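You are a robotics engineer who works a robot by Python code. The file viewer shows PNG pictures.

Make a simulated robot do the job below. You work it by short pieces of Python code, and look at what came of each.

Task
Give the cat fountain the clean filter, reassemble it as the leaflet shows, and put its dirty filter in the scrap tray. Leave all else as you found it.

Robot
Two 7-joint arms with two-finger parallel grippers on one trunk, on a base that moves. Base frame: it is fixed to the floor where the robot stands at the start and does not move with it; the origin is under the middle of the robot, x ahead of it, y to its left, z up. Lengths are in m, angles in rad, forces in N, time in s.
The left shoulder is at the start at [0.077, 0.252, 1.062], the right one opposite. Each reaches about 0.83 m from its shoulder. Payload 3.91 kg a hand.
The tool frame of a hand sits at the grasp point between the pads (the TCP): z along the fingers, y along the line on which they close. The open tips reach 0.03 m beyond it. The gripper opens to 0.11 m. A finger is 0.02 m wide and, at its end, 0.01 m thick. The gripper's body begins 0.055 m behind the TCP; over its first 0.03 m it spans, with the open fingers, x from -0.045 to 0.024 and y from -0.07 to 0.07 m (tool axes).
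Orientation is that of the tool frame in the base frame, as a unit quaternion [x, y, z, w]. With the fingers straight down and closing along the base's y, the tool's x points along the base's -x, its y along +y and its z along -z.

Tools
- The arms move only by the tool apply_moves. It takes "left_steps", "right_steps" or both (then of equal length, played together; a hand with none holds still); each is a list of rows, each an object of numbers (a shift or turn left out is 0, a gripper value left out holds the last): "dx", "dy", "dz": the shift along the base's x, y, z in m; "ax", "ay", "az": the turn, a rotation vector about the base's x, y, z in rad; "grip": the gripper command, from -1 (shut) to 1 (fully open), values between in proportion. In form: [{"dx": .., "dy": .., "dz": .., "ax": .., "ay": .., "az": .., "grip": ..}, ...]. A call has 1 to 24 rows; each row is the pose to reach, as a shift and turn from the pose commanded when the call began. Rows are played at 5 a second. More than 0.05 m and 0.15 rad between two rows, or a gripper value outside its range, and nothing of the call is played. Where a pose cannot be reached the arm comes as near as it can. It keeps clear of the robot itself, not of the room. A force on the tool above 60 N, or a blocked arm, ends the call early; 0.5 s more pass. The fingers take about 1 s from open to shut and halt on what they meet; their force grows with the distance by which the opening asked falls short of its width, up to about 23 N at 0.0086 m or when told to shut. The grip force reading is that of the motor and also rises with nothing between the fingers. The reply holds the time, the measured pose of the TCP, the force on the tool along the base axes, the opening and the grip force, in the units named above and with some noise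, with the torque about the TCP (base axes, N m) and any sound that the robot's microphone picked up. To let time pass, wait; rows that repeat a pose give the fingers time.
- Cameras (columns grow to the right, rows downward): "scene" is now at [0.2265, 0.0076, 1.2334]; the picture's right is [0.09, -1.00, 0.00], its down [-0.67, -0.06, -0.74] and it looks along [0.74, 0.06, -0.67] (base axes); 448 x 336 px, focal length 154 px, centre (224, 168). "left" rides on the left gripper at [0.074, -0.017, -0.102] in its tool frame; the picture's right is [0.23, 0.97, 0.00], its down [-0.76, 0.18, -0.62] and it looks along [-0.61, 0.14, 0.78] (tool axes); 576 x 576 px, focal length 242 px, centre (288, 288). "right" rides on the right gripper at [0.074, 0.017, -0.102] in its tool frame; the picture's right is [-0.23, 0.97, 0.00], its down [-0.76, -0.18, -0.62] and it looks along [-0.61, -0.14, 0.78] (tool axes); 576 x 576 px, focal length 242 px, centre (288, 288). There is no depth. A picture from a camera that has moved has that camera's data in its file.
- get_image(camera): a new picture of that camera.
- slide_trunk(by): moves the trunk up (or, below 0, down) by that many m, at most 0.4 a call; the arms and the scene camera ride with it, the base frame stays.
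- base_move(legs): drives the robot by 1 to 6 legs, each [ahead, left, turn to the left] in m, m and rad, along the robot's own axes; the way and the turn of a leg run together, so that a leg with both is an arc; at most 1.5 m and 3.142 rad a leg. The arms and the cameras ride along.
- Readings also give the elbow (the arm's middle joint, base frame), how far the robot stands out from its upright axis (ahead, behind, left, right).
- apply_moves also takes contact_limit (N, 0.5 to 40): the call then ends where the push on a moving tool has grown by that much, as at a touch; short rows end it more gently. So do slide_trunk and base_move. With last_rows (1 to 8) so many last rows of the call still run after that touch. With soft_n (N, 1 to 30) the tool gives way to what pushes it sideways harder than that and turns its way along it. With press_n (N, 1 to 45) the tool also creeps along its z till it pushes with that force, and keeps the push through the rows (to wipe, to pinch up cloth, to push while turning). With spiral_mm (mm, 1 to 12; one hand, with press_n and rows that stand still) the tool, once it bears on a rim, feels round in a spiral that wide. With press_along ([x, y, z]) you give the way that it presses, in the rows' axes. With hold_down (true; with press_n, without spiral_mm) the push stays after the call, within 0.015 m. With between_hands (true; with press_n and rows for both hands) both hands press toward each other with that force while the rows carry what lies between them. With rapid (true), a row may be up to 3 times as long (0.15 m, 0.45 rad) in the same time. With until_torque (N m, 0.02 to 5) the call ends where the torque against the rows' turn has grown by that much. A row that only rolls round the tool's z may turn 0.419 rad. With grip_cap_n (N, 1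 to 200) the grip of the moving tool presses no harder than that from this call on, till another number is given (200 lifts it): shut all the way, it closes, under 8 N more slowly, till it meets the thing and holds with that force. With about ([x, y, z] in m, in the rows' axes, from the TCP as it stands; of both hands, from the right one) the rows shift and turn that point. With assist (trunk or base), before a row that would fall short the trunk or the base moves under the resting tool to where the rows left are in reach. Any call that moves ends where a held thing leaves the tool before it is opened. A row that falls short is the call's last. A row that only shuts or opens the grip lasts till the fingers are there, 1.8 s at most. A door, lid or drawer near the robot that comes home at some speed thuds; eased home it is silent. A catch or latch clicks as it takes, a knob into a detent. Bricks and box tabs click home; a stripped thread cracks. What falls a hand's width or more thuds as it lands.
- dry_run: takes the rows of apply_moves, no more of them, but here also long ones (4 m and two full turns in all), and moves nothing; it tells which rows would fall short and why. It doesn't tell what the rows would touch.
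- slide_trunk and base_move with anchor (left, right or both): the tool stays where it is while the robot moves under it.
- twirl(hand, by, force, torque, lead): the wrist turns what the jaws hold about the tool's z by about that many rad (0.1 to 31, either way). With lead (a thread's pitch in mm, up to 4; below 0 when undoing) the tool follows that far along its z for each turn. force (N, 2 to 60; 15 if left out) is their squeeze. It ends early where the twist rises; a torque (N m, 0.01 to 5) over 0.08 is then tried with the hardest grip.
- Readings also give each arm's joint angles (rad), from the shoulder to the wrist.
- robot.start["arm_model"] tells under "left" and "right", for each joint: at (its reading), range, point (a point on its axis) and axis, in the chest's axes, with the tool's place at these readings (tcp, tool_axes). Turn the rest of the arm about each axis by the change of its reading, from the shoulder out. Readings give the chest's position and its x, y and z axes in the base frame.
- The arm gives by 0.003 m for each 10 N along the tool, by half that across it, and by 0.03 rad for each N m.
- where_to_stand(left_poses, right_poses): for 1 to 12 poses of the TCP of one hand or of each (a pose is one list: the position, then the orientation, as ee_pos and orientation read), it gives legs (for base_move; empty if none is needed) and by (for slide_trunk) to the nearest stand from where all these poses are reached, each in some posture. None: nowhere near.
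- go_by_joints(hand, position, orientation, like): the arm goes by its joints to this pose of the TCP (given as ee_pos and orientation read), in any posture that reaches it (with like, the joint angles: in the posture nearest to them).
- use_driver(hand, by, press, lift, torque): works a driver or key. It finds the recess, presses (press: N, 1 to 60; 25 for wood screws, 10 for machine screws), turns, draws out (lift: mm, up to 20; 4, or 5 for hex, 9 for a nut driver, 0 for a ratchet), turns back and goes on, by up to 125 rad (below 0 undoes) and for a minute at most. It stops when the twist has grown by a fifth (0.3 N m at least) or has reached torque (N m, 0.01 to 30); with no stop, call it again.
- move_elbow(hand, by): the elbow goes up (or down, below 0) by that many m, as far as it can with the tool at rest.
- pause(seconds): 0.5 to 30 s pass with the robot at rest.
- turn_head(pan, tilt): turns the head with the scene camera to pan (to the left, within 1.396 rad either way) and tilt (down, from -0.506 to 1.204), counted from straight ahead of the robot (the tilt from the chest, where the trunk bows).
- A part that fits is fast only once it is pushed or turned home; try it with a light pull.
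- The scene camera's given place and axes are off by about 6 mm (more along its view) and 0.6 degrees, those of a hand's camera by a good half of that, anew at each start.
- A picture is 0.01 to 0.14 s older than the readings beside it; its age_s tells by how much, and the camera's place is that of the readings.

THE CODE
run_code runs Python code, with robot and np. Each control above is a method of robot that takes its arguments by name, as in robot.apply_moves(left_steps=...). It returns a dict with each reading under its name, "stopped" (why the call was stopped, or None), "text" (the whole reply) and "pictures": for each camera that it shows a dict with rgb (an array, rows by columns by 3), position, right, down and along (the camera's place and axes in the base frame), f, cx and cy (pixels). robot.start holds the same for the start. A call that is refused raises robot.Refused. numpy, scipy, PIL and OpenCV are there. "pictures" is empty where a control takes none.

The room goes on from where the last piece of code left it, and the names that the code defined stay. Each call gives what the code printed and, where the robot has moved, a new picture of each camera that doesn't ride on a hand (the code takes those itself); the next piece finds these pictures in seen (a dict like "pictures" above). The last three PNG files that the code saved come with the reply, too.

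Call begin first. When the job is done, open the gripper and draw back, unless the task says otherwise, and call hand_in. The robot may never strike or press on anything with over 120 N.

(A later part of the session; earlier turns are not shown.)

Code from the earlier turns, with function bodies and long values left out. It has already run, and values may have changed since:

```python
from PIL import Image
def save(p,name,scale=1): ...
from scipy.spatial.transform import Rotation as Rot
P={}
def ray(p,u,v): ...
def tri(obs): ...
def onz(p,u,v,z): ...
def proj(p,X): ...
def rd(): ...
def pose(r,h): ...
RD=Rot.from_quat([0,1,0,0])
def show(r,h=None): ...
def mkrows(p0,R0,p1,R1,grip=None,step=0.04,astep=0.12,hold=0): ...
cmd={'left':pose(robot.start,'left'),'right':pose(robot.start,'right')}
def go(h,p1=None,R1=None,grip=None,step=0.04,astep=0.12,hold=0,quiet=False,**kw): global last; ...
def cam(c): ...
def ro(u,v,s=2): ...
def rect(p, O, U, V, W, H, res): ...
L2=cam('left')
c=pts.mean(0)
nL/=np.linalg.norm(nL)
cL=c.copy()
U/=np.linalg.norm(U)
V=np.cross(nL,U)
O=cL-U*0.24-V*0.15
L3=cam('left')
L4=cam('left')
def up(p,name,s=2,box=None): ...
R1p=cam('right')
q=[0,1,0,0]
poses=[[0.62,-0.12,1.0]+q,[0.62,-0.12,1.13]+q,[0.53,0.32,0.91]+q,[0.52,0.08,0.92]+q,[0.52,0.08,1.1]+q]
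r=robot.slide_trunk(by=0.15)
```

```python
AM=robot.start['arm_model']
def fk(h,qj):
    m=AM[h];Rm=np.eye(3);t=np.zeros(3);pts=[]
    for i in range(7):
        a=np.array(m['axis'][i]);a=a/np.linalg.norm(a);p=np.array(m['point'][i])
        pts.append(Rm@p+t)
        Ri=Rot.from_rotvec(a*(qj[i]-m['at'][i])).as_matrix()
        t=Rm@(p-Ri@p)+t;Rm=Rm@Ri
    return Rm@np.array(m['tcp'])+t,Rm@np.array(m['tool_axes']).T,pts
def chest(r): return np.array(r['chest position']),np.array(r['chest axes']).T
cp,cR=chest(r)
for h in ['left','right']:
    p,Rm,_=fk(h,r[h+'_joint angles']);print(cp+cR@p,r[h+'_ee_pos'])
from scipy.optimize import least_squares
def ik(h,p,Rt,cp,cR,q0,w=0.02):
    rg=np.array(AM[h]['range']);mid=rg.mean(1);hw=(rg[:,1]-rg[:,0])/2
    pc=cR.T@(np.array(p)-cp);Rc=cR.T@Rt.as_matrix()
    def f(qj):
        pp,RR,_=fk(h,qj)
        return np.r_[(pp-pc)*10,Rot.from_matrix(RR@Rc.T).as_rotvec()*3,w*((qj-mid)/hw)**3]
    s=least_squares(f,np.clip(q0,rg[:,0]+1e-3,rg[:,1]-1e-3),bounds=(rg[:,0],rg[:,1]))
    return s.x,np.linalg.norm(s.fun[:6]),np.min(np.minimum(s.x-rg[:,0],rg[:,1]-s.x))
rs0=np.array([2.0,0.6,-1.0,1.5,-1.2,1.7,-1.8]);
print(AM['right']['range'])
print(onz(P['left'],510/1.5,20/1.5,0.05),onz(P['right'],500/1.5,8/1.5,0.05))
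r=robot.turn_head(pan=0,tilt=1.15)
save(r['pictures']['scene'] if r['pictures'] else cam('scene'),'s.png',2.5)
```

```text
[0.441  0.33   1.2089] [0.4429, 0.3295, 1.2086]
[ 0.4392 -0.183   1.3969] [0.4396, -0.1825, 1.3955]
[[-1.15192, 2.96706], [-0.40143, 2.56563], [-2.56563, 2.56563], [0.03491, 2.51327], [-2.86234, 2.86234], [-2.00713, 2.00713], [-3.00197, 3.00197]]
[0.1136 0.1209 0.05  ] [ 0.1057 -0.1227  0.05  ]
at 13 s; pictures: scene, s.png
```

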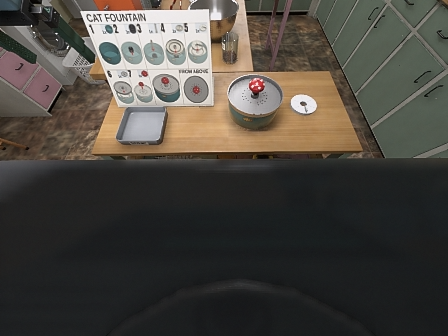

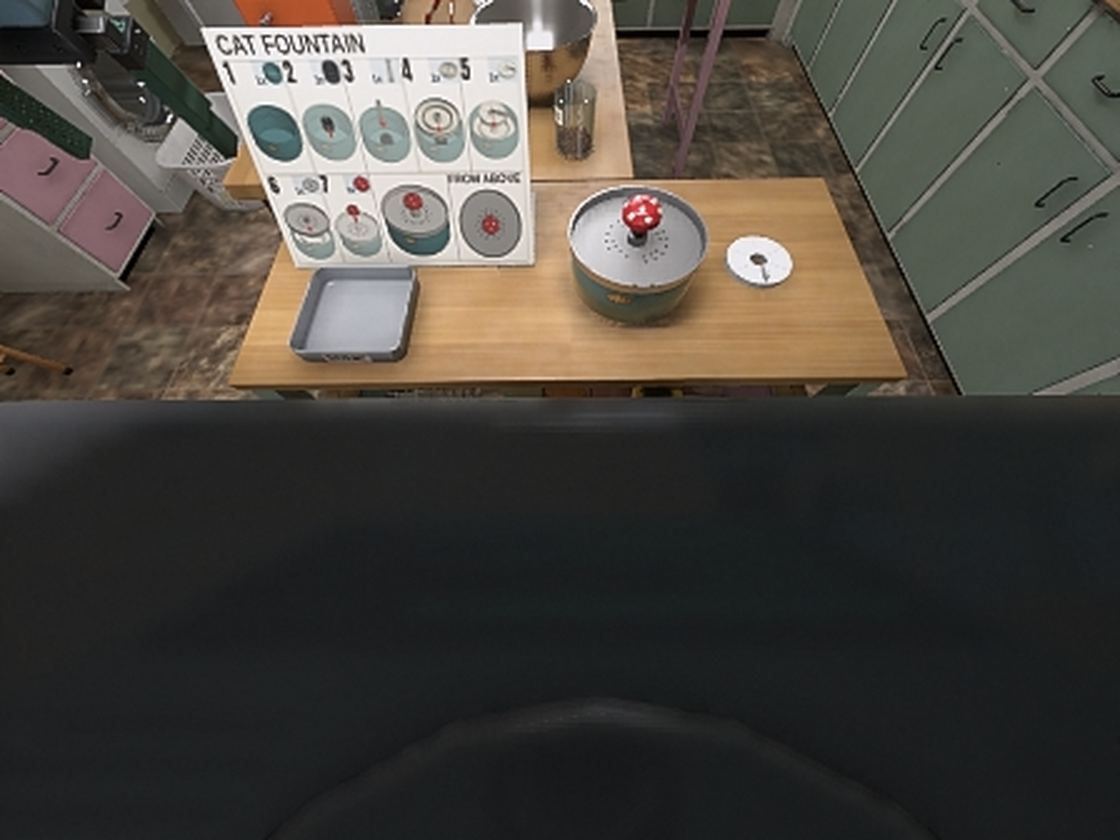

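```python
r=robot.turn_head(pan=0,tilt=0.75)
cp,cR=chest(r)
rng=np.random.default_rng(0)
def best(h,p,Rt,cp,cR,n=8):
    rg=np.array(AM[h]['range']);out=[]
    for i in range(n):
        x,e,m=ik(h,p,Rt,cp,cR,rng.uniform(rg[:,0],rg[:,1]))
        if e<0.01 and not any(np.linalg.norm(x-o[0])<0.2 for o in out): out.append((x,e,m))
    return sorted(out,key=lambda o:-o[2])
for bx in [0.14]:
  for h,p in [('right',[0.62,-0.12,1.0]),('right',[0.62,-0.12,1.12]),('right',[0.65,-0.34,0.91]),('right',[0.52,0.08,0.92]),('left',[0.62,-0.12,1.0]),('left',[0.53,0.32,0.91])]:
    print(bx,h,p)
    for x,e,m in best(h,p,RD,cp+[bx,0,0],cR):
        print('   ',x,round(m,2),'elbow',cp+[bx,0,0]+cR@fk(h,x)[2][3])
```

```text
0.14 right [0.62, -0.12, 1.0]
    [ 1.932   0.5141 -1.7537  1.7086 -1.5267  1.4171 -1.9566] 0.59 elbow [ 0.478  -0.3901  1.2357]
    [ 1.8941  0.5197 -1.7033  1.7087  1.5859 -1.4529  1.186 ] 0.55 elbow [ 0.4777 -0.3916  1.2257]
0.14 right [0.62, -0.12, 1.12]
    [ 2.1497  0.5089 -1.6913  1.6723  1.8255 -1.5691  1.1478] 0.44 elbow [ 0.4674 -0.3882  1.303 ]
0.14 right [0.65, -0.34, 0.91]
    [ 1.5884  0.919  -1.534   1.556   1.4083 -1.3912  0.6486] 0.62 elbow [ 0.3919 -0.4985  1.1597]
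    [-0.9914  2.3863  0.7309  1.5564  1.8411 -0.9543  0.6232] 0.16 elbow [ 0.4258 -0.4655  1.2711]
    [ 1.1399 -0.4014  0.8437  1.5558  2.2649  1.8746  2.3455] 0.0 elbow [ 0.4246 -0.1426  1.0263]
0.14 right [0.52, 0.08, 0.92]
    [ 1.6971  0.0044 -1.725   1.5885  1.405  -1.4208  1.609 ] 0.41 elbow [ 0.5021 -0.2239  1.1608]
0.14 left [0.62, -0.12, 1.0]
    [ 1.8372 -0.1834 -1.639   1.0699  1.5837 -1.5046  1.2535] 0.22 elbow [0.4958 0.1619 1.21  ]
    [ 1.8765 -0.1868 -1.7007  1.0707 -1.4907  1.4626 -1.8897] 0.21 elbow [0.4957 0.161  1.2208]
0.14 left [0.53, 0.32, 0.91]
    [ 1.4802  1.1515 -1.5043  2.0614  1.3018 -1.3986  0.9279] 0.45 elbow [0.3262 0.5438 1.1605]
    [ 1.5631  1.1524 -1.6032  2.0617 -1.8227  1.3634 -2.2042] 0.45 elbow [0.3295 0.5439 1.1706]
    [-0.8052  2.235   0.5468  2.0613  1.5473 -0.8812  1.0108] 0.33 elbow [0.3789 0.5045 1.2961]
at 14 s; pictures: scene
```

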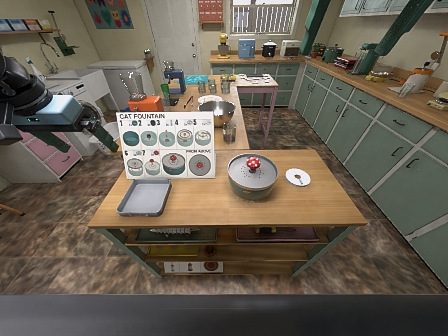

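```python
tp=[0.42,-0.25,1.25]
x,e,m=ik('right',tp,RD,cp,cR,np.array([2.15,0.6,-1.6,1.8,1.8,-1.57,1.1]));print(x,e,m)
try:
    r=robot.go_by_joints(hand='right',position=tp,orientation=[0,1,0,0],like=[float(a) for a in x])
    print(r['text'])
except robot.Refused as ex: print('refused',ex)
```

```text
[ 2.4425  0.8494 -1.6551  1.8018  2.0344 -1.8235  0.9958] 0.00014129126172899995 0.1836767718632395
time_s: 21.7
left_ee_pos: [0.4394, 0.3294, 1.2104]
left_orientation: [0.002, 0.989, -0.002, 0.149]
left_force: [-0.2, -0.7, -0.7]
left_moment: [-0.01, -0.03, 0.01]
left_grip_width: 0.1099
left_finger_force: 0.0
left_joint angles: [1.766, 1.059, -0.915, 1.997, -1.607, 1.934, -2.278]
left_elbow: [0.2179, 0.5301, 1.2244]
right_ee_pos: [0.4205, -0.2498, 1.251]
right_orientation: [0.0, 1.0, 0.003, 0.0]
right_force: [-0.4, 0.1, -0.3]
right_moment: [0.04, -0.01, 0.06]
right_grip_width: 0.1096
right_finger_force: 0.0
right_joint angles: [2.367, 0.855, -1.583, 1.806, 2.005, -1.85, 1.012]
right_elbow: [0.2435, -0.4809, 1.343]
trunk travel left (down, up): [-0.475, 0.039]
robot x, y, heading: [-0.0032, -0.0022, 0.003]
stands out: [0.471, 0.28, 0.609, 0.551]
chest position: [0.0144, 0.0007, 1.2285]
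chest axes: [[0.9623, 0.0, -0.2721], [0.0, 1.0, 0.0], [0.2721, 0.0, 0.9623]]
head pan, tilt: [0.002, 0.749]
at 22 s; pictures: scene
```

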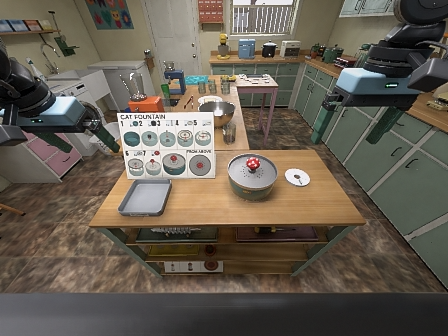

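```python
r=robot.base_move(legs=[[0.14,0,0]])
print(r['text'])
def sync(r):
    for h in ['left','right']: cmd[h]=pose(r,h)
sync(r)
r=robot.turn_head(pan=-0.1,tilt=0.75)
```

```text
time_s: 23.7
left_ee_pos: [0.5789, 0.3285, 1.2117]
left_orientation: [0.004, 0.989, -0.002, 0.149]
left_force: [0.2, -0.1, 0.7]
left_moment: [-0.02, -0.03, 0.03]
left_grip_width: 0.1099
left_finger_force: 0.1
left_joint angles: [1.766, 1.059, -0.915, 1.997, -1.607, 1.934, -2.278]
left_elbow: [0.3526, 0.5311, 1.2295]
right_ee_pos: [0.5571, -0.2494, 1.2509]
right_orientation: [0.002, 1.0, 0.002, 0.0]
right_force: [-1.1, 0.2, 0.0]
right_moment: [0.03, -0.02, 0.02]
right_grip_width: 0.1096
right_finger_force: 0.0
right_joint angles: [2.367, 0.855, -1.583, 1.806, 2.005, -1.85, 1.012]
right_elbow: [0.3795, -0.4826, 1.3435]
trunk travel left (down, up): [-0.477, 0.037]
robot x, y, heading: [0.1383, -0.0037, -0.011]
stands out: [0.47, 0.28, 0.609, 0.551]
chest position: [0.1514, 0.0, 1.2277]
chest axes: [[0.9625, -0.0022, -0.2714], [0.0023, 1.0, 0.0], [0.2714, -0.0006, 0.9625]]
head pan, tilt: [0.002, 0.749]
at 25 s; pictures: scene
```

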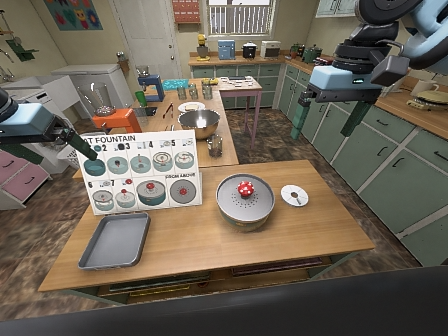

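```python
def Rz(a): return Rot.from_rotvec([0,0,a])
views={}
def snap(name,h='right'):
    r=robot.get_image(camera=h);p=r['pictures'][h];views[name]=p;return p
r=go('right',[0.62,-0.12,1.11],RD,hold=1);up(snap('f0'),'f0.png')
r=go('right',[0.62,-0.14,1.11],Rz(1.0)*RD,hold=1);up(snap('f1'),'f1.png');print(r['right_joint angles'])
r=go('right',[0.62,-0.11,1.11],Rz(-1.0)*RD,hold=1);up(snap('f2'),'f2.png');print(r['right_joint angles'])
```

```text
right pos [ 0.6223 -0.1222  1.1102] err 0.0032 0.006 F [-0.6, 0.6, 0.0] M [-0.02, 0.02, 0.02] w 0.1096 ff 0.0 stopped None
right pos [ 0.6216 -0.1418  1.1096] err 0.0024 0.006 F [-0.3, -0.1, -0.3] M [0.02, 0.02, 0.0] w 0.1096 ff 0.1 stopped None
[2.049, 0.564, -1.628, 1.689, 1.751, -1.604, 0.115]
right pos [ 0.6231 -0.112   1.1102] err 0.0037 0.005 F [-0.1, 0.2, 0.0] M [-0.01, 0.01, 0.01] w 0.1096 ff 0.1 stopped None
[2.154, 0.473, -1.763, 1.651, 1.84, -1.506, 2.142]
at 33 s; pictures: scene, f0.png, f1.png, f2.png
```

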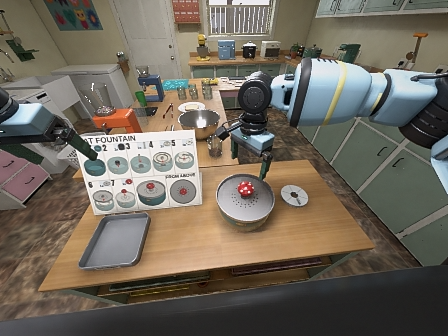

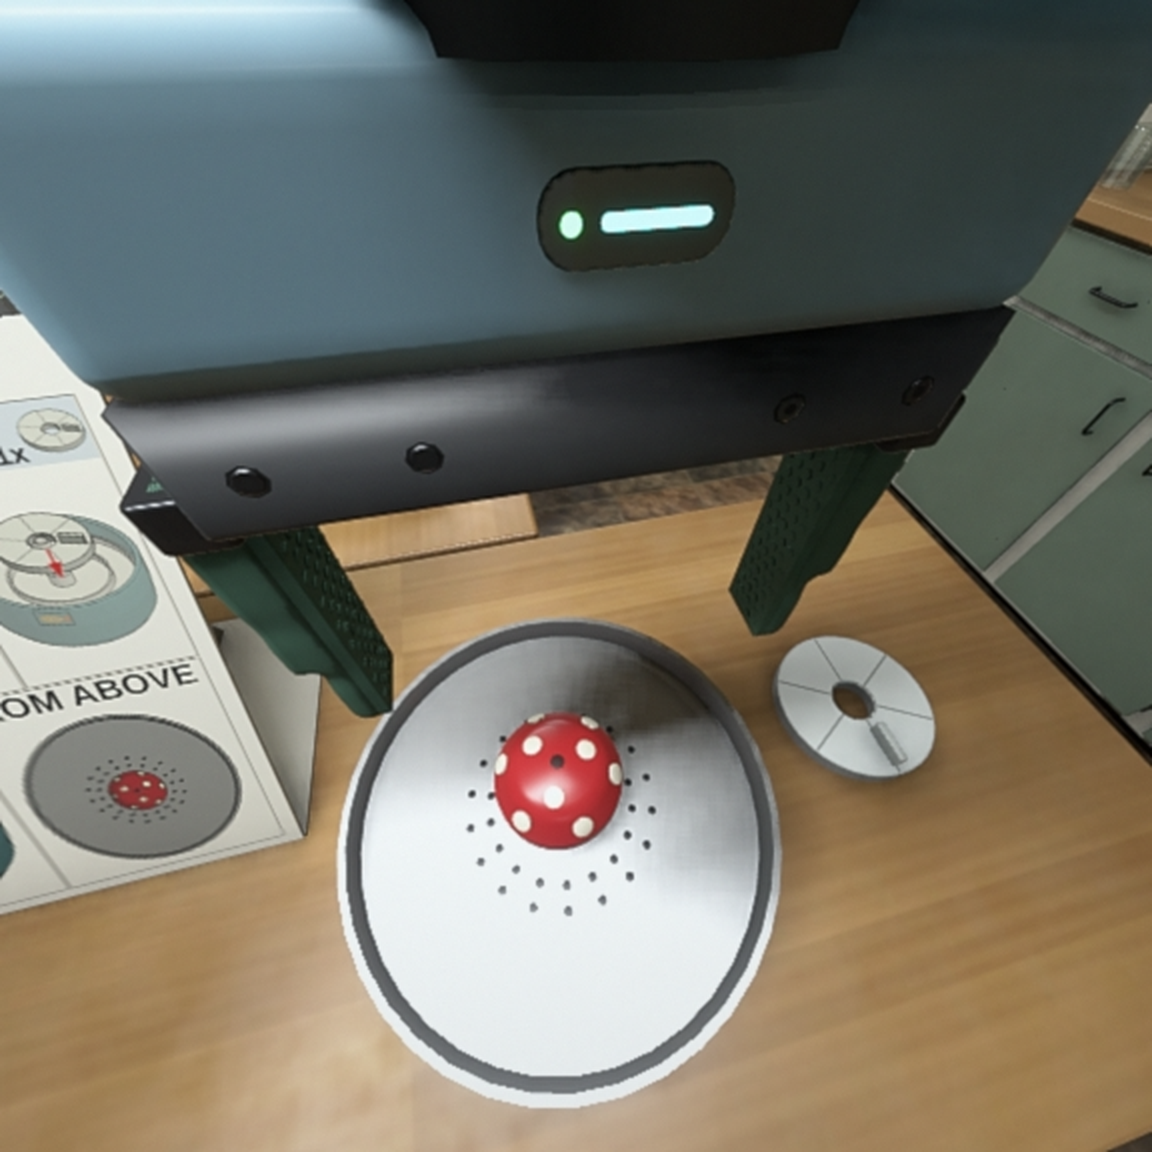

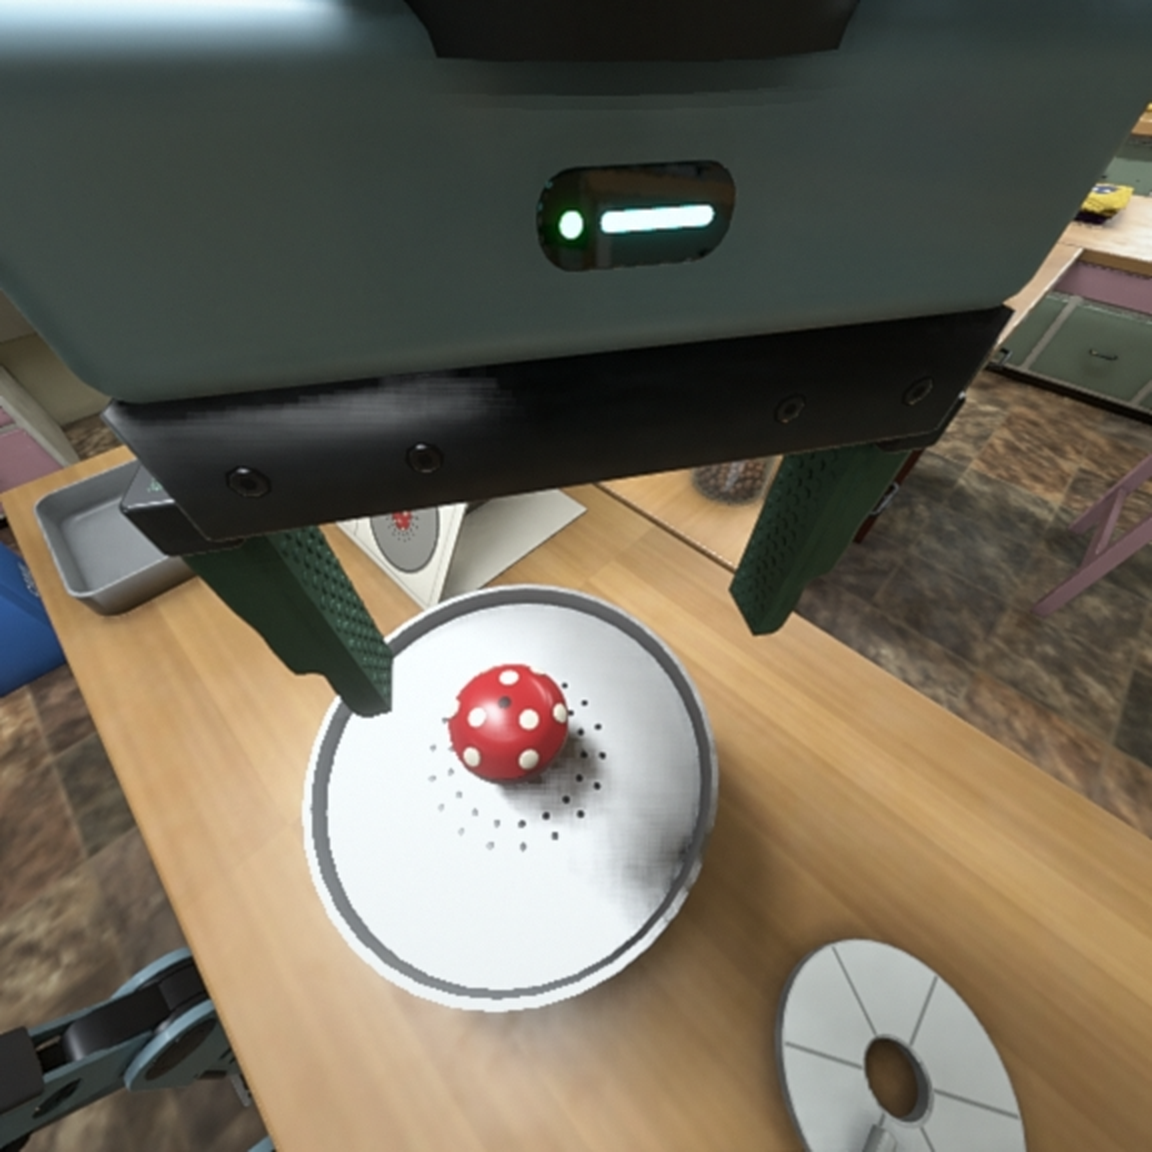

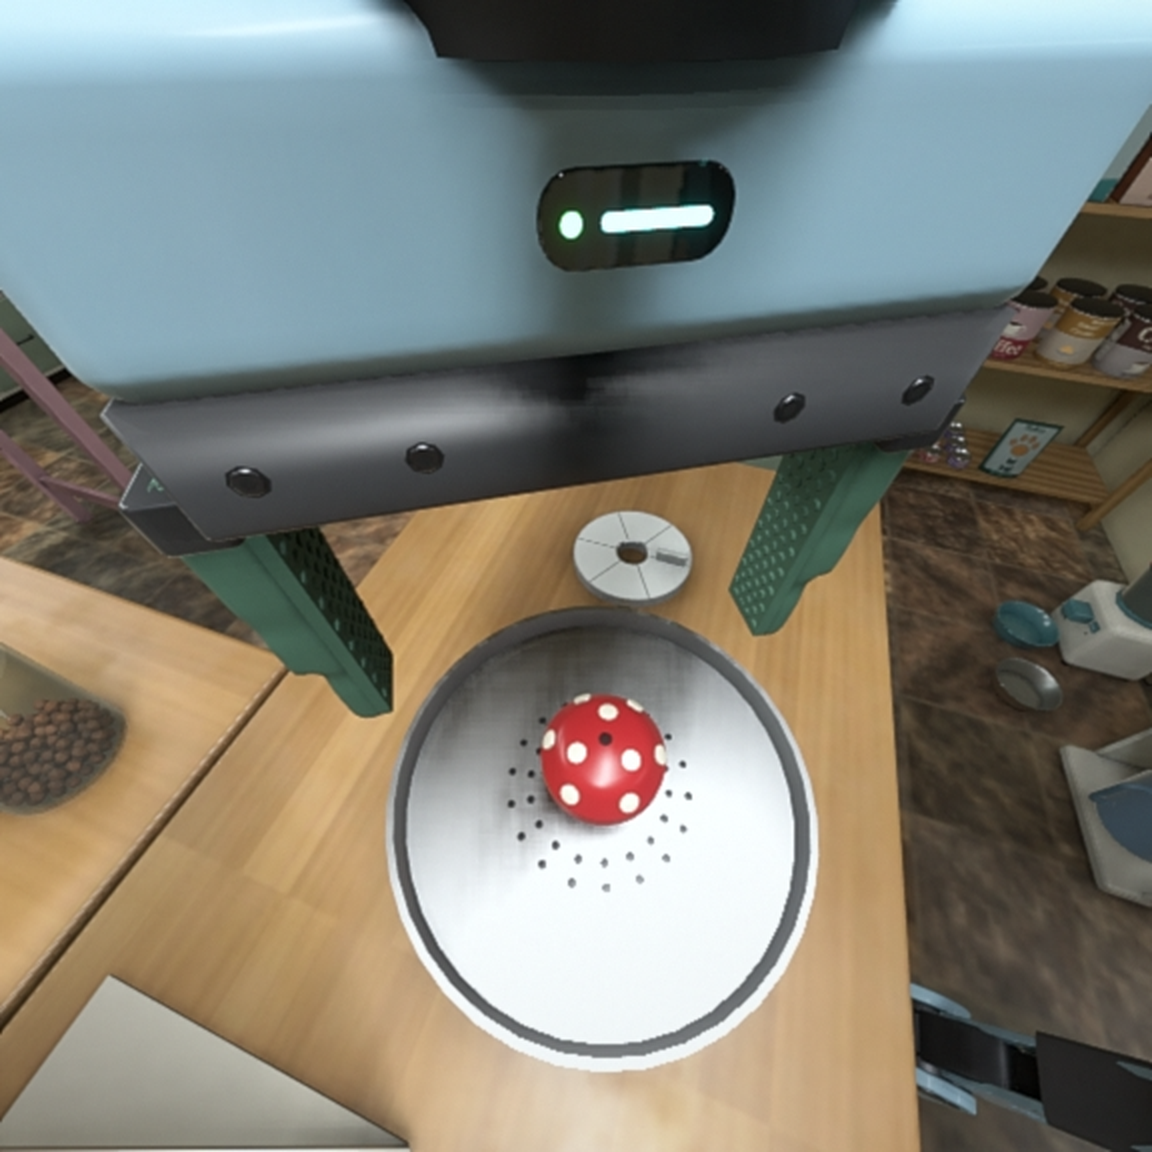

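```python
def refine(p,u,v,sign,rad=5):
    g=p['rgb'][...,1].astype(float) if sign>0 else p['rgb'][...,0].astype(float)
    for _ in range(3):
        x0,y0=int(u),int(v)
        w=g[y0-rad:y0+rad+1,x0-rad:x0+rad+1]*sign
        yy,xx=np.mgrid[y0-rad:y0+rad+1,x0-rad:x0+rad+1]
        msk=np.hypot(xx+.5-u,yy+.5-v)<=rad+.3
        th=(w[msk].max()+np.percentile(w[msk],10))/2
        ww=np.clip((w-th)/(w[msk].max()-th+1e-6)*2,0,1)*msk
        u,v=(ww*(xx+.5)).sum()/ww.sum(),(ww*(yy+.5)).sum()/ww.sum()
    return u,v
F={'hole':(-1,{'f0':(557,761),'f1':(504,703),'f2':(605,739)}),
'A':(1,{'f0':(554,797),'f1':(477,717),'f2':(631,760)}),
'B':(1,{'f0':(533,746),'f1':(509,677),'f2':(577,752)}),
'C':(1,{'f0':(585,749),'f1':(528,719),'f2':(608,712)}),
'D':(1,{'f0':(583,827),'f1':(472,757)}),
'E':(1,{'f0':(615,774),'f1':(528,759)}),
'G':(1,{'f0':(521,821),'f2':(629,802)}),
'H':(1,{'f0':(501,764),'f2':(570,794)})}
OBS={}
for k,(sg,d) in F.items():
    OBS[k]={n:refine(views[n],*ro(*uv),sg,5 if sg<0 else 7) for n,uv in d.items()}
    print(k,tri([(views[n],*uv) for n,uv in OBS[k].items()]))
OBS['leafc']={'f0':ro(306,839),'f1':ro(426,610)}
OBS['leafb']={'f1':ro(586,510),'f2':ro(110,976)}
OBS['filt']={'f0':ro(853,699),'f1':ro(897,1080),'f2':ro(631,552)}
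for k in ['leafc','leafb','filt']: print(k,tri([(views[n],*uv) for n,uv in OBS[k].items()]))
r=go('right',[0.60,-0.20,1.15],RD)
# left as observer
Robs=Rz(-1.0)*Rot.from_rotvec([0,-0.95,0])*RD
p0,R0=cmd['left']
print(robot.dry_run(left_steps=mkrows(p0,R0,[0.52,0.04,1.04],Robs))['text'])
```

```text
hole (array([ 0.6089, -0.1117,  1.0129]), [0.0007752354280704578, 0.0009221241572085411, 0.000595968199806303])
A (array([ 0.5976, -0.1077,  1.01  ]), [0.0013227712980425457, 0.0007466480440000449, 0.0007822244274227561])
B (array([ 0.6182, -0.1027,  1.0121]), [0.00034273547016388286, 0.0005278618648105565, 0.0005113677517020893])
C (array([ 0.6115, -0.1241,  1.0107]), [0.0007913543787327403, 0.001051562407636939, 0.000632919538426409])
D (array([ 0.5837, -0.1161,  1.0043]), [0.0018393332672557532, 0.0018393332672557029])
E (array([ 0.6011, -0.1337,  1.0031]), [0.0007723007642287907, 0.0007723007642289171])
G (array([ 0.5925, -0.0925,  1.0071]), [0.0010217954121107614, 0.0010217954121106445])
H (array([ 0.6153, -0.0868,  1.0107]), [0.0008725330064809721, 0.0008725330064807942])
leafc (array([0.6356, 0.0334, 0.9046]), [0.0011197323386330522, 0.0011197323386328841])
leafb (array([0.8354, 0.0517, 0.8637]), [0.001491072765347161, 0.0014910727653471886])
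filt (array([ 0.6476, -0.3411,  0.8694]), [0.0009538581840340296, 0.0025773627045611864, 0.0020870515869790135])
right pos [ 0.6023 -0.2028  1.1493] err 0.0037 0.005 F [-0.1, 1.0, 1.1] M [-0.06, 0.02, 0.03] w 0.1096 ff 0.1 stopped None
every row is in reach
at 35 s; pictures: scene
```

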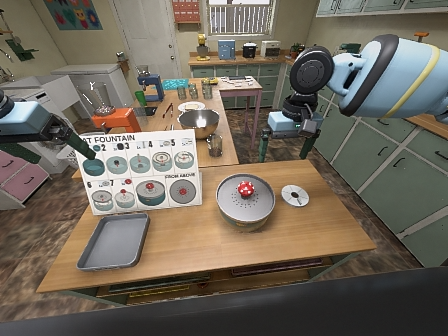

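```python
r=go('left',[0.52,0.04,1.04],Robs,hold=1);print(r['left_joint angles'],r['left_elbow'])
p=snap('o0','left');up(p,'o0.png',4,(140,240,440,540))
r=go('right',[0.66,-0.34,1.10],RD)
r=go('right',[0.66,-0.34,0.99],RD,hold=1);up(snap('c0'),'c0.png')
r=go('right',[0.66,-0.35,0.99],Rz(1.2)*RD,hold=1);up(snap('c1'),'c1.png')
```

```text
left pos [0.5193 0.0422 1.038 ] err 0.0031 0.006 F [-0.5, 0.5, 0.7] M [-0.02, 0.04, 0.02] w 0.1099 ff 0.1 stopped None
[1.25, 0.801, -1.232, 2.414, -2.426, 0.97, -2.532] [0.3872, 0.4678, 1.0908]
right pos [ 0.6611 -0.3416  1.1006] err 0.0020 0.004 F [-0.4, 0.2, -0.3] M [-0.02, 0.06, 0.0] w 0.1096 ff 0.0 stopped None
right pos [ 0.6608 -0.3414  0.9909] err 0.0018 0.004 F [0.2, -0.3, -1.0] M [-0.03, 0.02, -0.06] w 0.1096 ff 0.1 stopped None
right pos [ 0.662  -0.3519  0.9902] err 0.0028 0.003 F [-0.6, -0.4, 0.0] M [-0.02, -0.02, 0.01] w 0.1096 ff 0.0 stopped None
at 43 s; pictures: scene, o0.png, c0.png, c1.png
```

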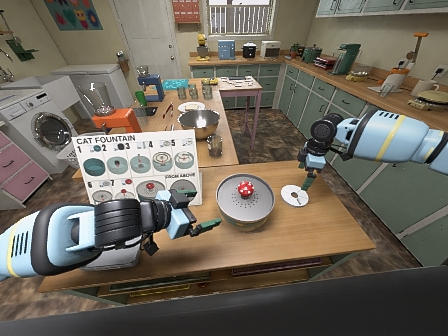

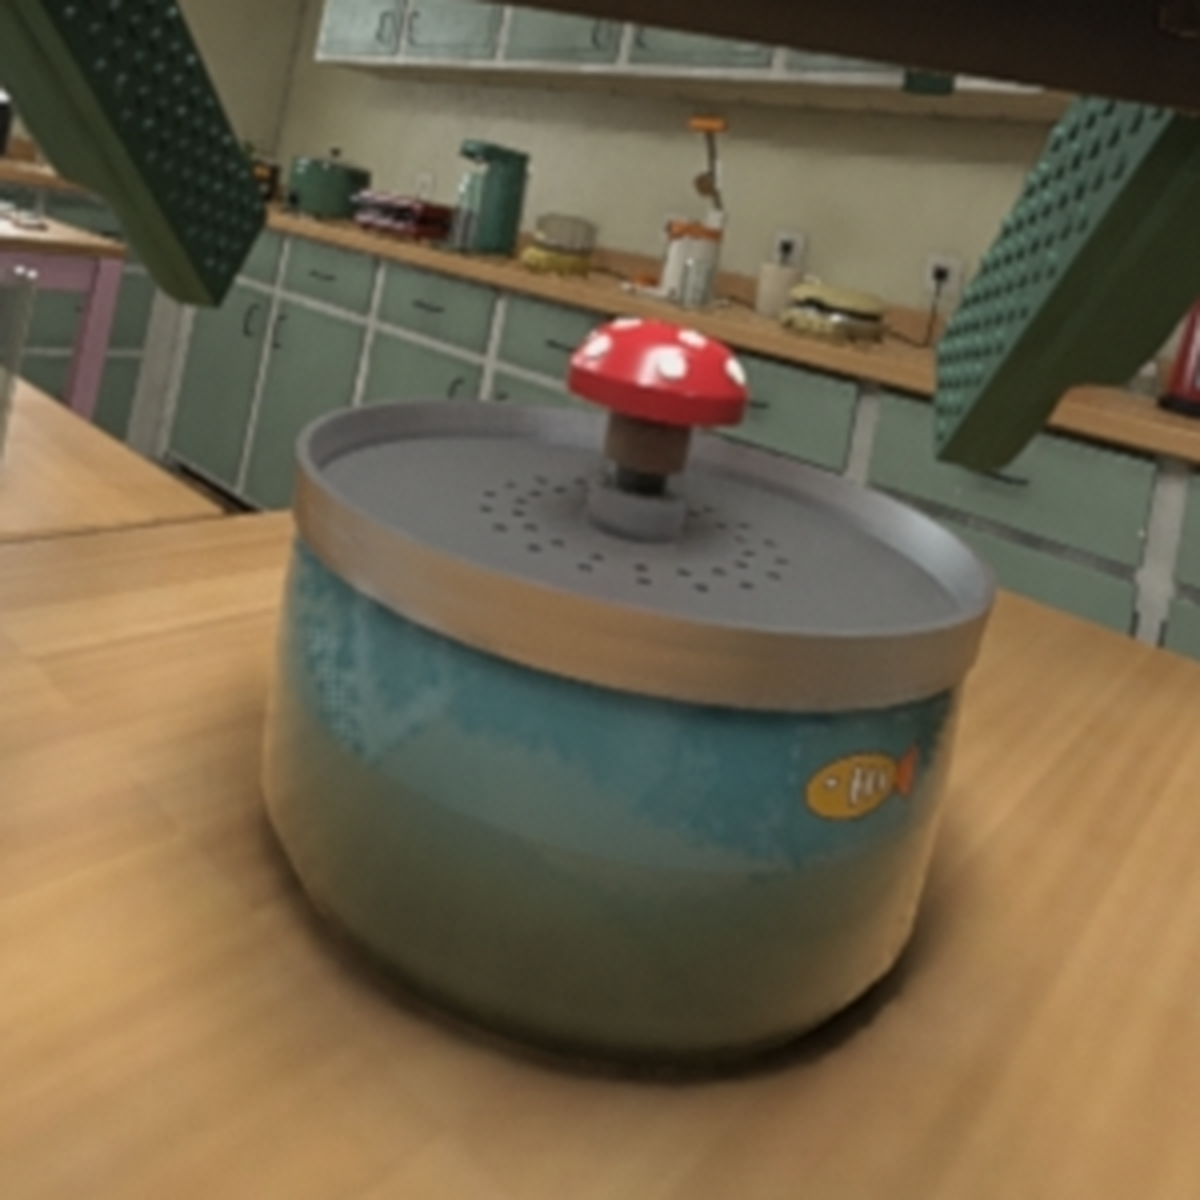

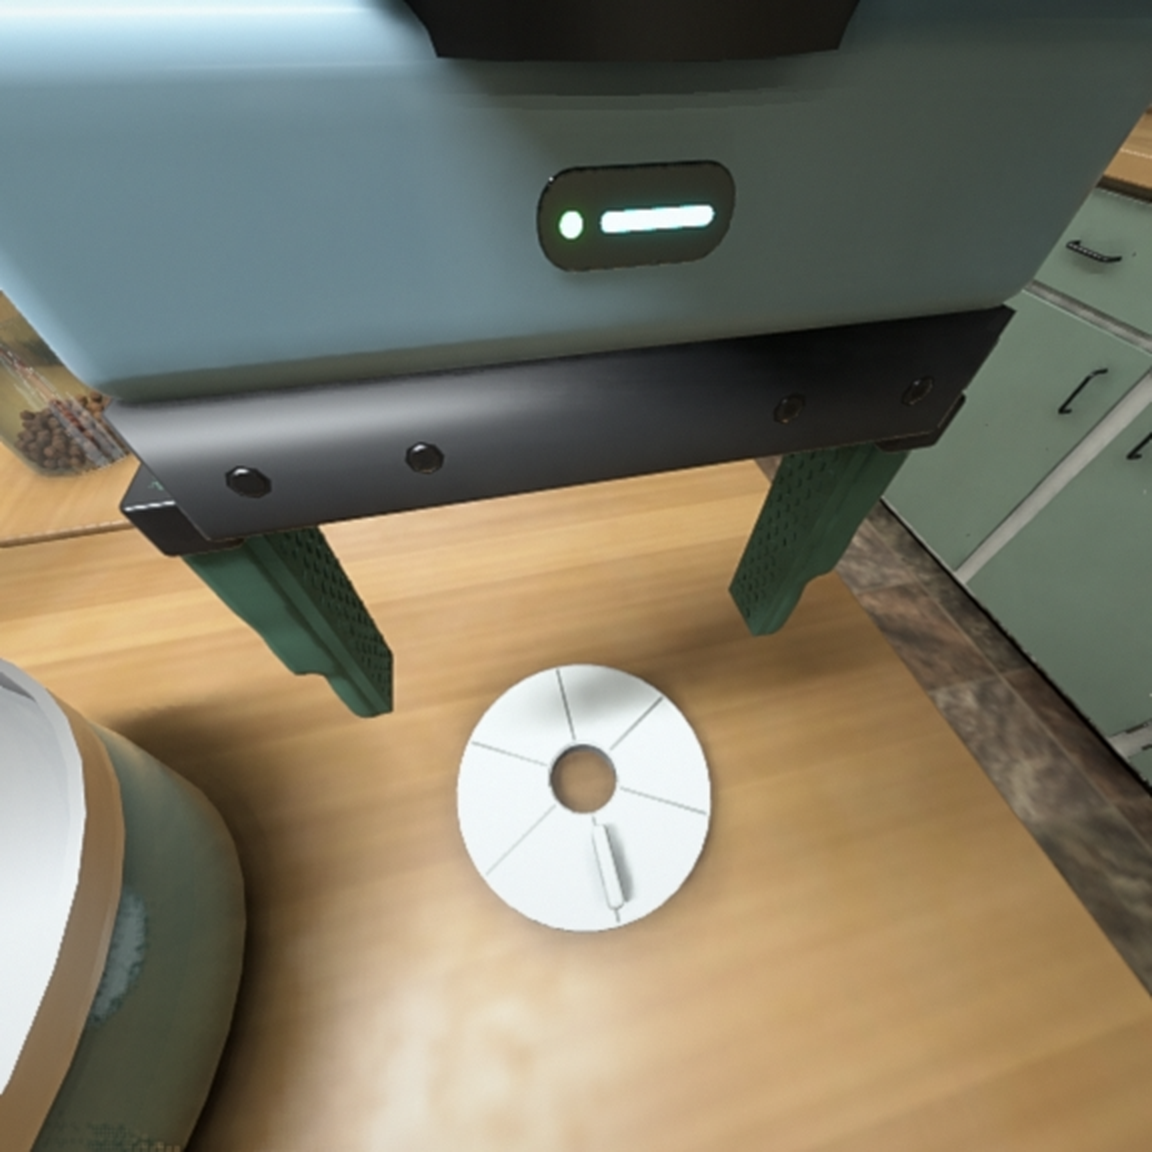

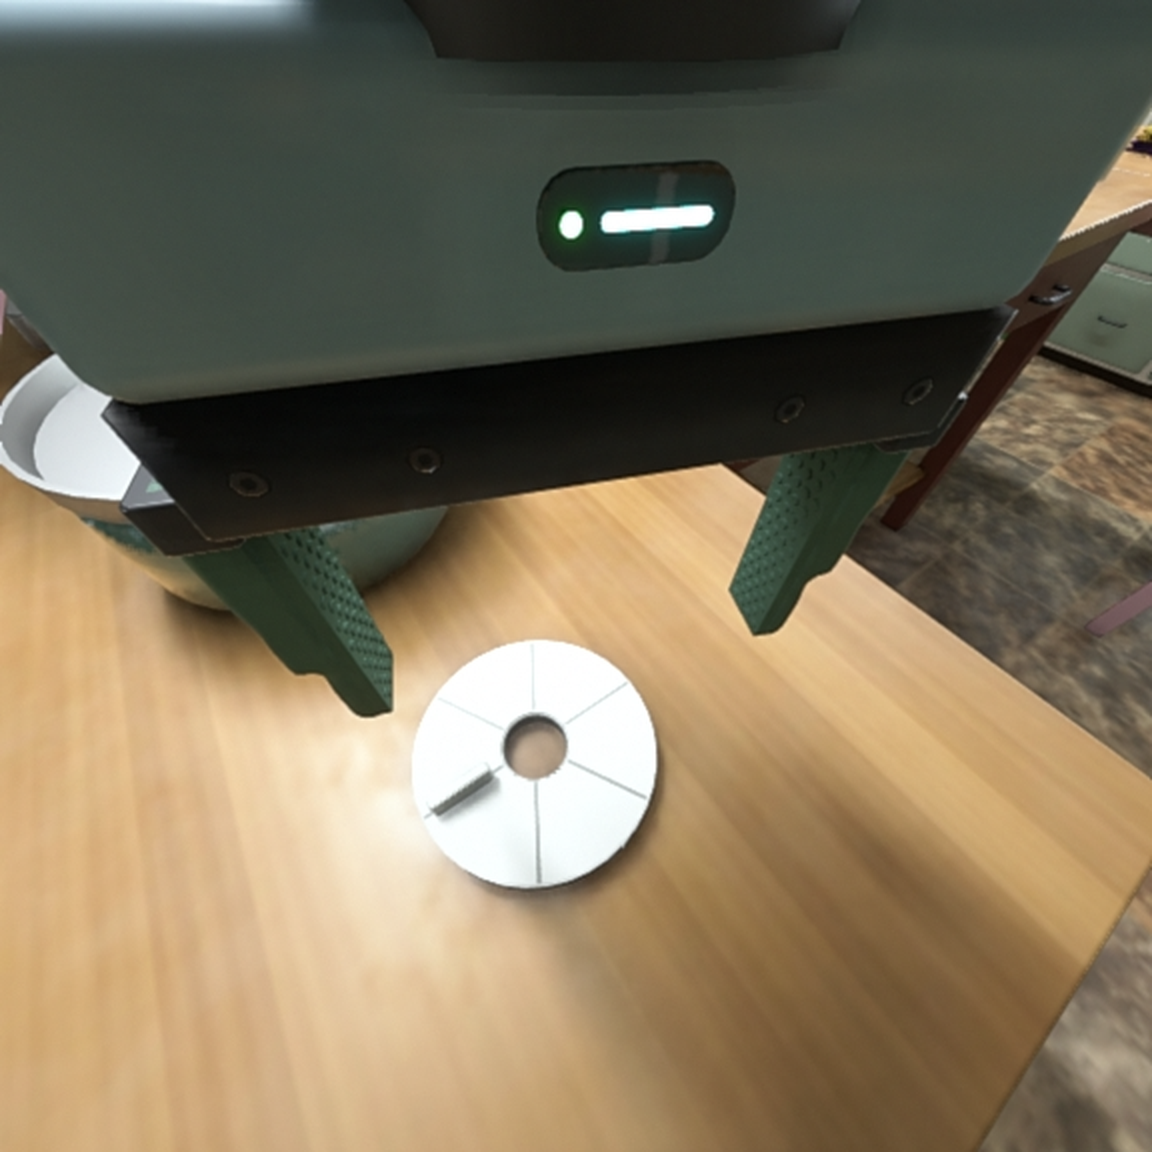

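```python
r=go('right',[0.66,-0.385,0.975],Rz(1.5)*Rot.from_rotvec([0,-0.7,0])*RD,hold=1);up(snap('c2'),'c2.png');print(r['right_joint angles'])
r=go('right',[0.62,-0.35,0.98],Rz(-0.2)*Rot.from_rotvec([0,-0.5,0])*RD,hold=1);up(snap('c3'),'c3.png');print(r['right_joint angles'])
```

```text
right pos [ 0.6607 -0.3881  0.9739] err 0.0034 0.005 F [0.7, 0.7, 0.6] M [0.01, 0.01, 0.01] w 0.1096 ff 0.0 stopped None
[1.611, 1.073, -1.545, 1.241, 2.241, -1.258, -1.522]
right pos [ 0.622  -0.3534  0.98  ] err 0.0039 0.003 F [-0.5, 0.7, 0.4] M [0.0, -0.03, 0.02] w 0.1096 ff 0.0 stopped None
[1.768, 1.194, -1.721, 2.077, 0.956, -1.187, 1.234]
at 48 s; pictures: scene, c2.png, c3.png
```

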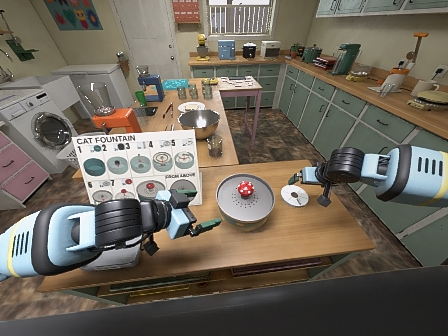

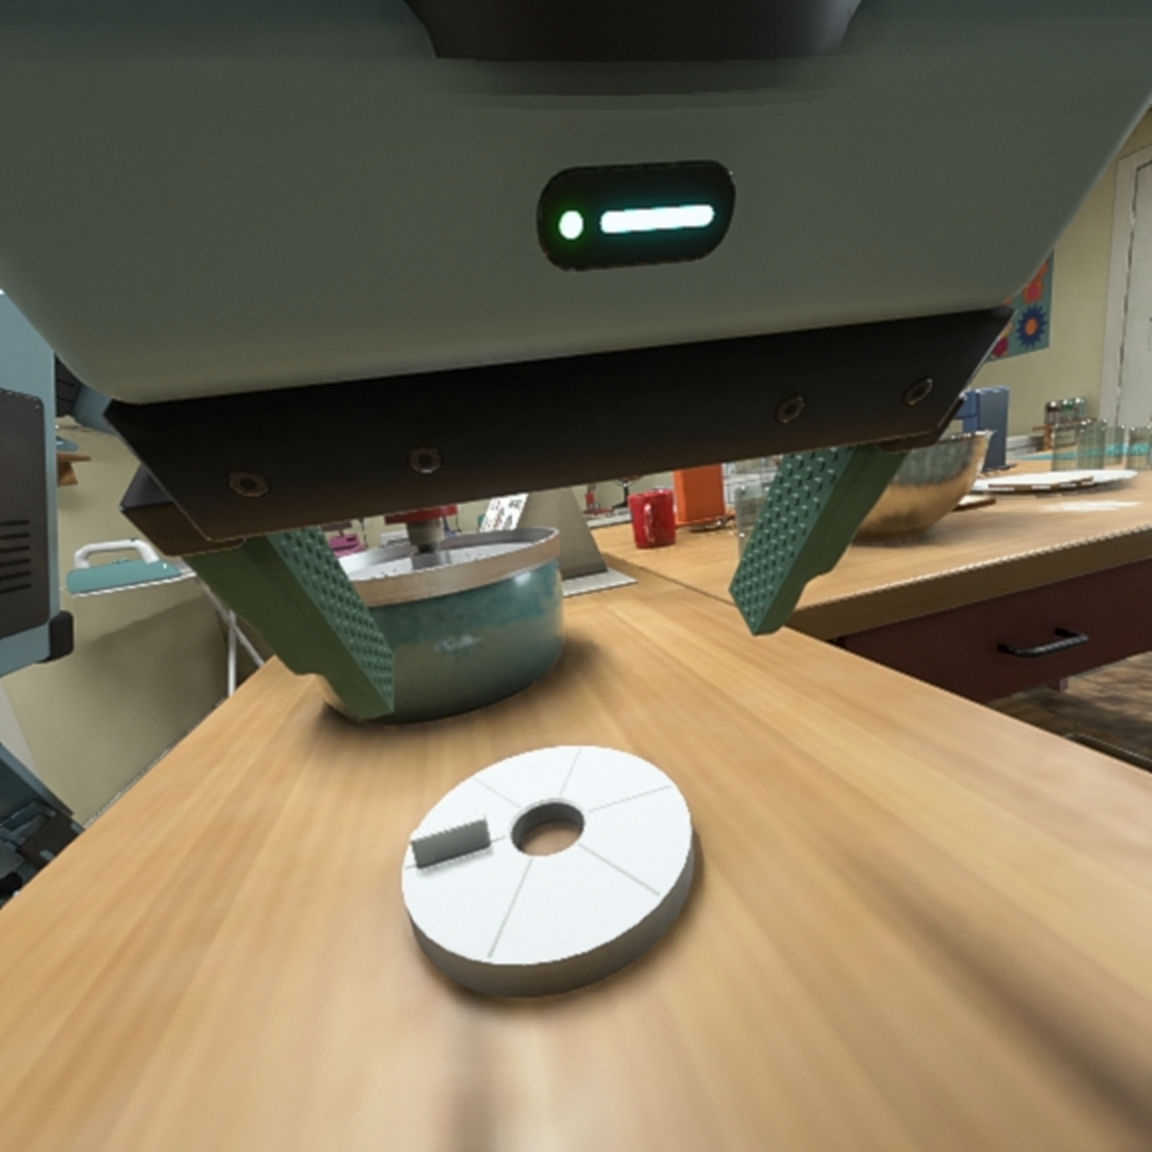

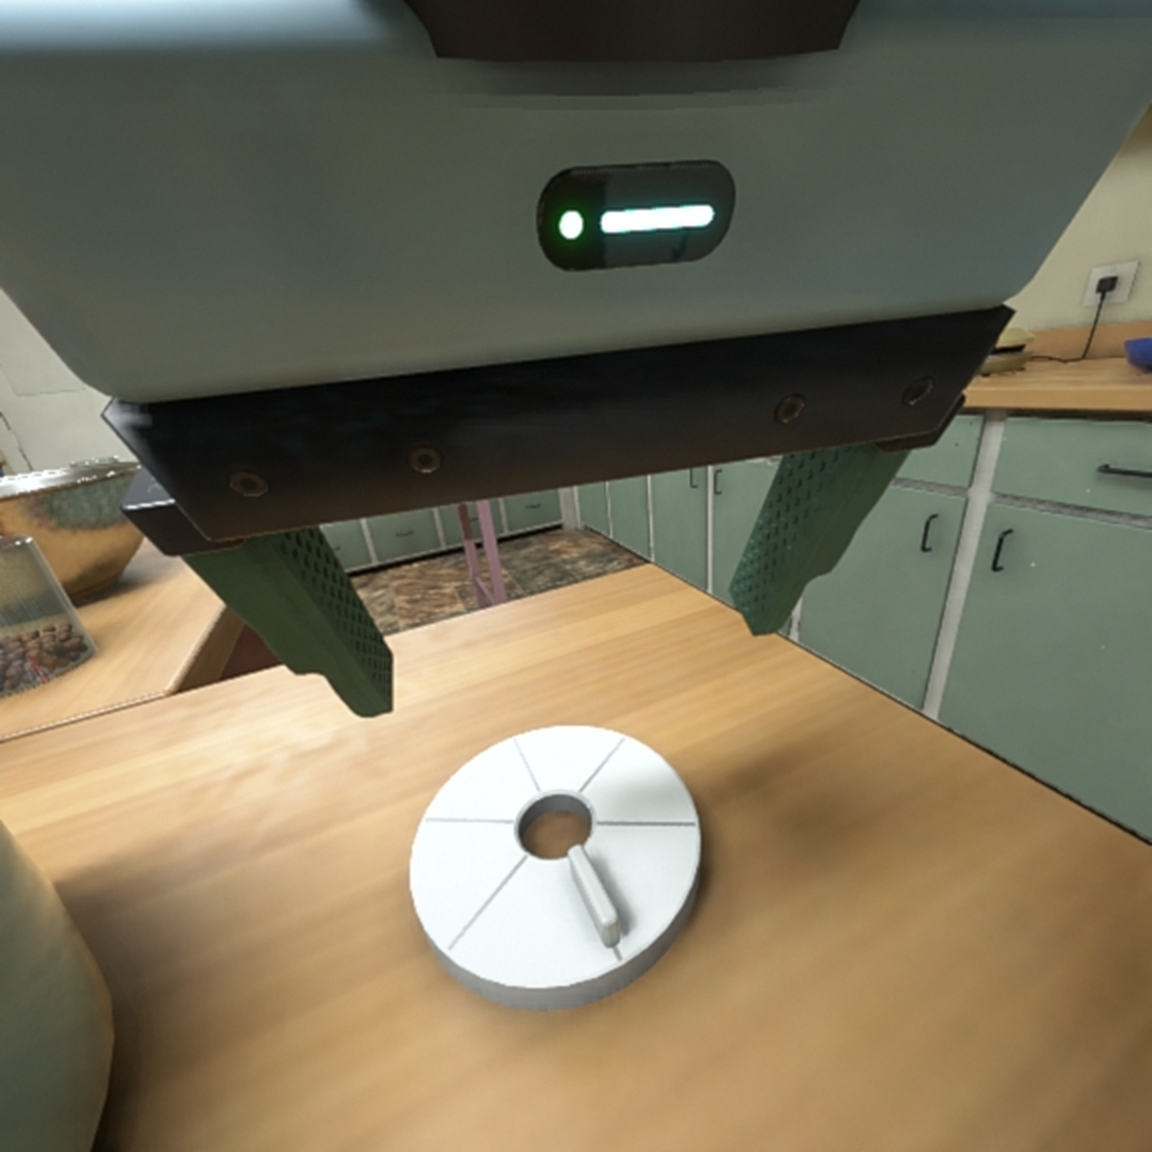

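```python
for k in ['leafc','filt']: OBS.pop(k,None)
S={'s0':{'c0':(619,920),'c1':(424,817),'f0':(901,774),'c2':(406,868),'c3':(620,959)},
's1':{'c0':(558,670),'c1':(628,682),'f0':(819,641),'f1':(936,977),'c2':(670,787),'c3':(516,740)},
's2':{'c0':(662,698),'c1':(646,797),'f0':(885,656),'f1':(1019,1117),'c2':(660,894),'c3':(623,739)},
's3':{'c0':(706,813),'c1':(539,882),'f0':(932,718),'c2':(490,957),'c3':(695,824)},
's4':{'c0':(472,743),'c1':(533,645),'f0':(779,683),'f1':(834,946),'c2':(581,749),'c3':(427,820)},
's5':{'c0':(487,874),'c1':(440,699),'f0':(817,750),'f1':(785,1044),'c2':(474,779),'c3':(450,948)}}
for k,d in S.items(): OBS[k]={n:ro(*uv) for n,uv in d.items()}
def corr(p,x):
    M=np.array([p['right'],p['down'],p['along']]).T
    M=Rot.from_matrix(M).as_matrix()
    q=dict(p);q['position']=np.array(p['position'])+M@x[:3]
    M2=M@Rot.from_rotvec(x[3:6]).as_matrix()
    q['right'],q['down'],q['along']=M2.T
    return q
keys=list(OBS)
X0=np.array([tri([(views[n],*uv) for n,uv in OBS[k].items()])[0] for k in keys])
def res(z):
    x=z[:6];X=z[6:].reshape(-1,3);out=[]
    cv={n:corr(views[n],x) for n in views}
    for k,Xk in zip(keys,X):
        for n,uv in OBS[k].items(): out+=list(proj(cv[n],Xk)-np.array(uv))
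    return np.r_[out,x[:3]/0.003*0.5,x[3:]/0.006*0.5]
z0=np.r_[np.zeros(6),X0.ravel()]
print('before',np.sqrt(np.mean(res(z0)[:-6]**2)))
sol=least_squares(res,z0,x_scale=0.001,loss='soft_l1')
print('after',np.sqrt(np.mean(sol.fun[:-6]**2)),sol.x[:6])
J=sol.jac;print('sd',np.sqrt(np.diag(np.linalg.inv(J.T@J)))[:6]*0.5)
CR=sol.x[:6];XX=dict(zip(keys,sol.x[6:].reshape(-1,3)))
for k in keys: print(k,XX[k])
print(np.mean([XX['s%d'%i] for i in range(6)],0))
r=go('right',[0.62,-0.30,1.10],RD,hold=1)
```

```text
before 1.0194031021520915
after 0.7300037970334315 [-0.0001 -0.002  -0.0026 -0.0083 -0.0012 -0.0025]
sd [0.0004 0.0006 0.0006 0.0021 0.0017 0.0015]
hole [ 0.6085 -0.1119  1.0112]
A [ 0.5969 -0.1078  1.0083]
B [ 0.6179 -0.1027  1.0103]
C [ 0.611  -0.1244  1.0091]
D [ 0.5831 -0.1162  1.003 ]
E [ 0.6008 -0.1343  1.0014]
G [ 0.5916 -0.0924  1.0048]
H [ 0.6147 -0.0866  1.0085]
leafb [0.8338 0.051  0.8671]
s0 [ 0.5928 -0.3415  0.872 ]
s1 [ 0.6995 -0.3409  0.8722]
s2 [ 0.674  -0.3872  0.8723]
s3 [ 0.6205 -0.388   0.8721]
s4 [ 0.6729 -0.2949  0.8713]
s5 [ 0.6193 -0.2955  0.8712]
[ 0.6465 -0.3413  0.8718]
right pos [ 0.6211 -0.3018  1.1007] err 0.0022 0.006 F [-0.1, 0.4, -0.1] M [0.01, -0.01, -0.02] w 0.1096 ff 0.1 stopped None
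at 49 s; pictures: scene
```

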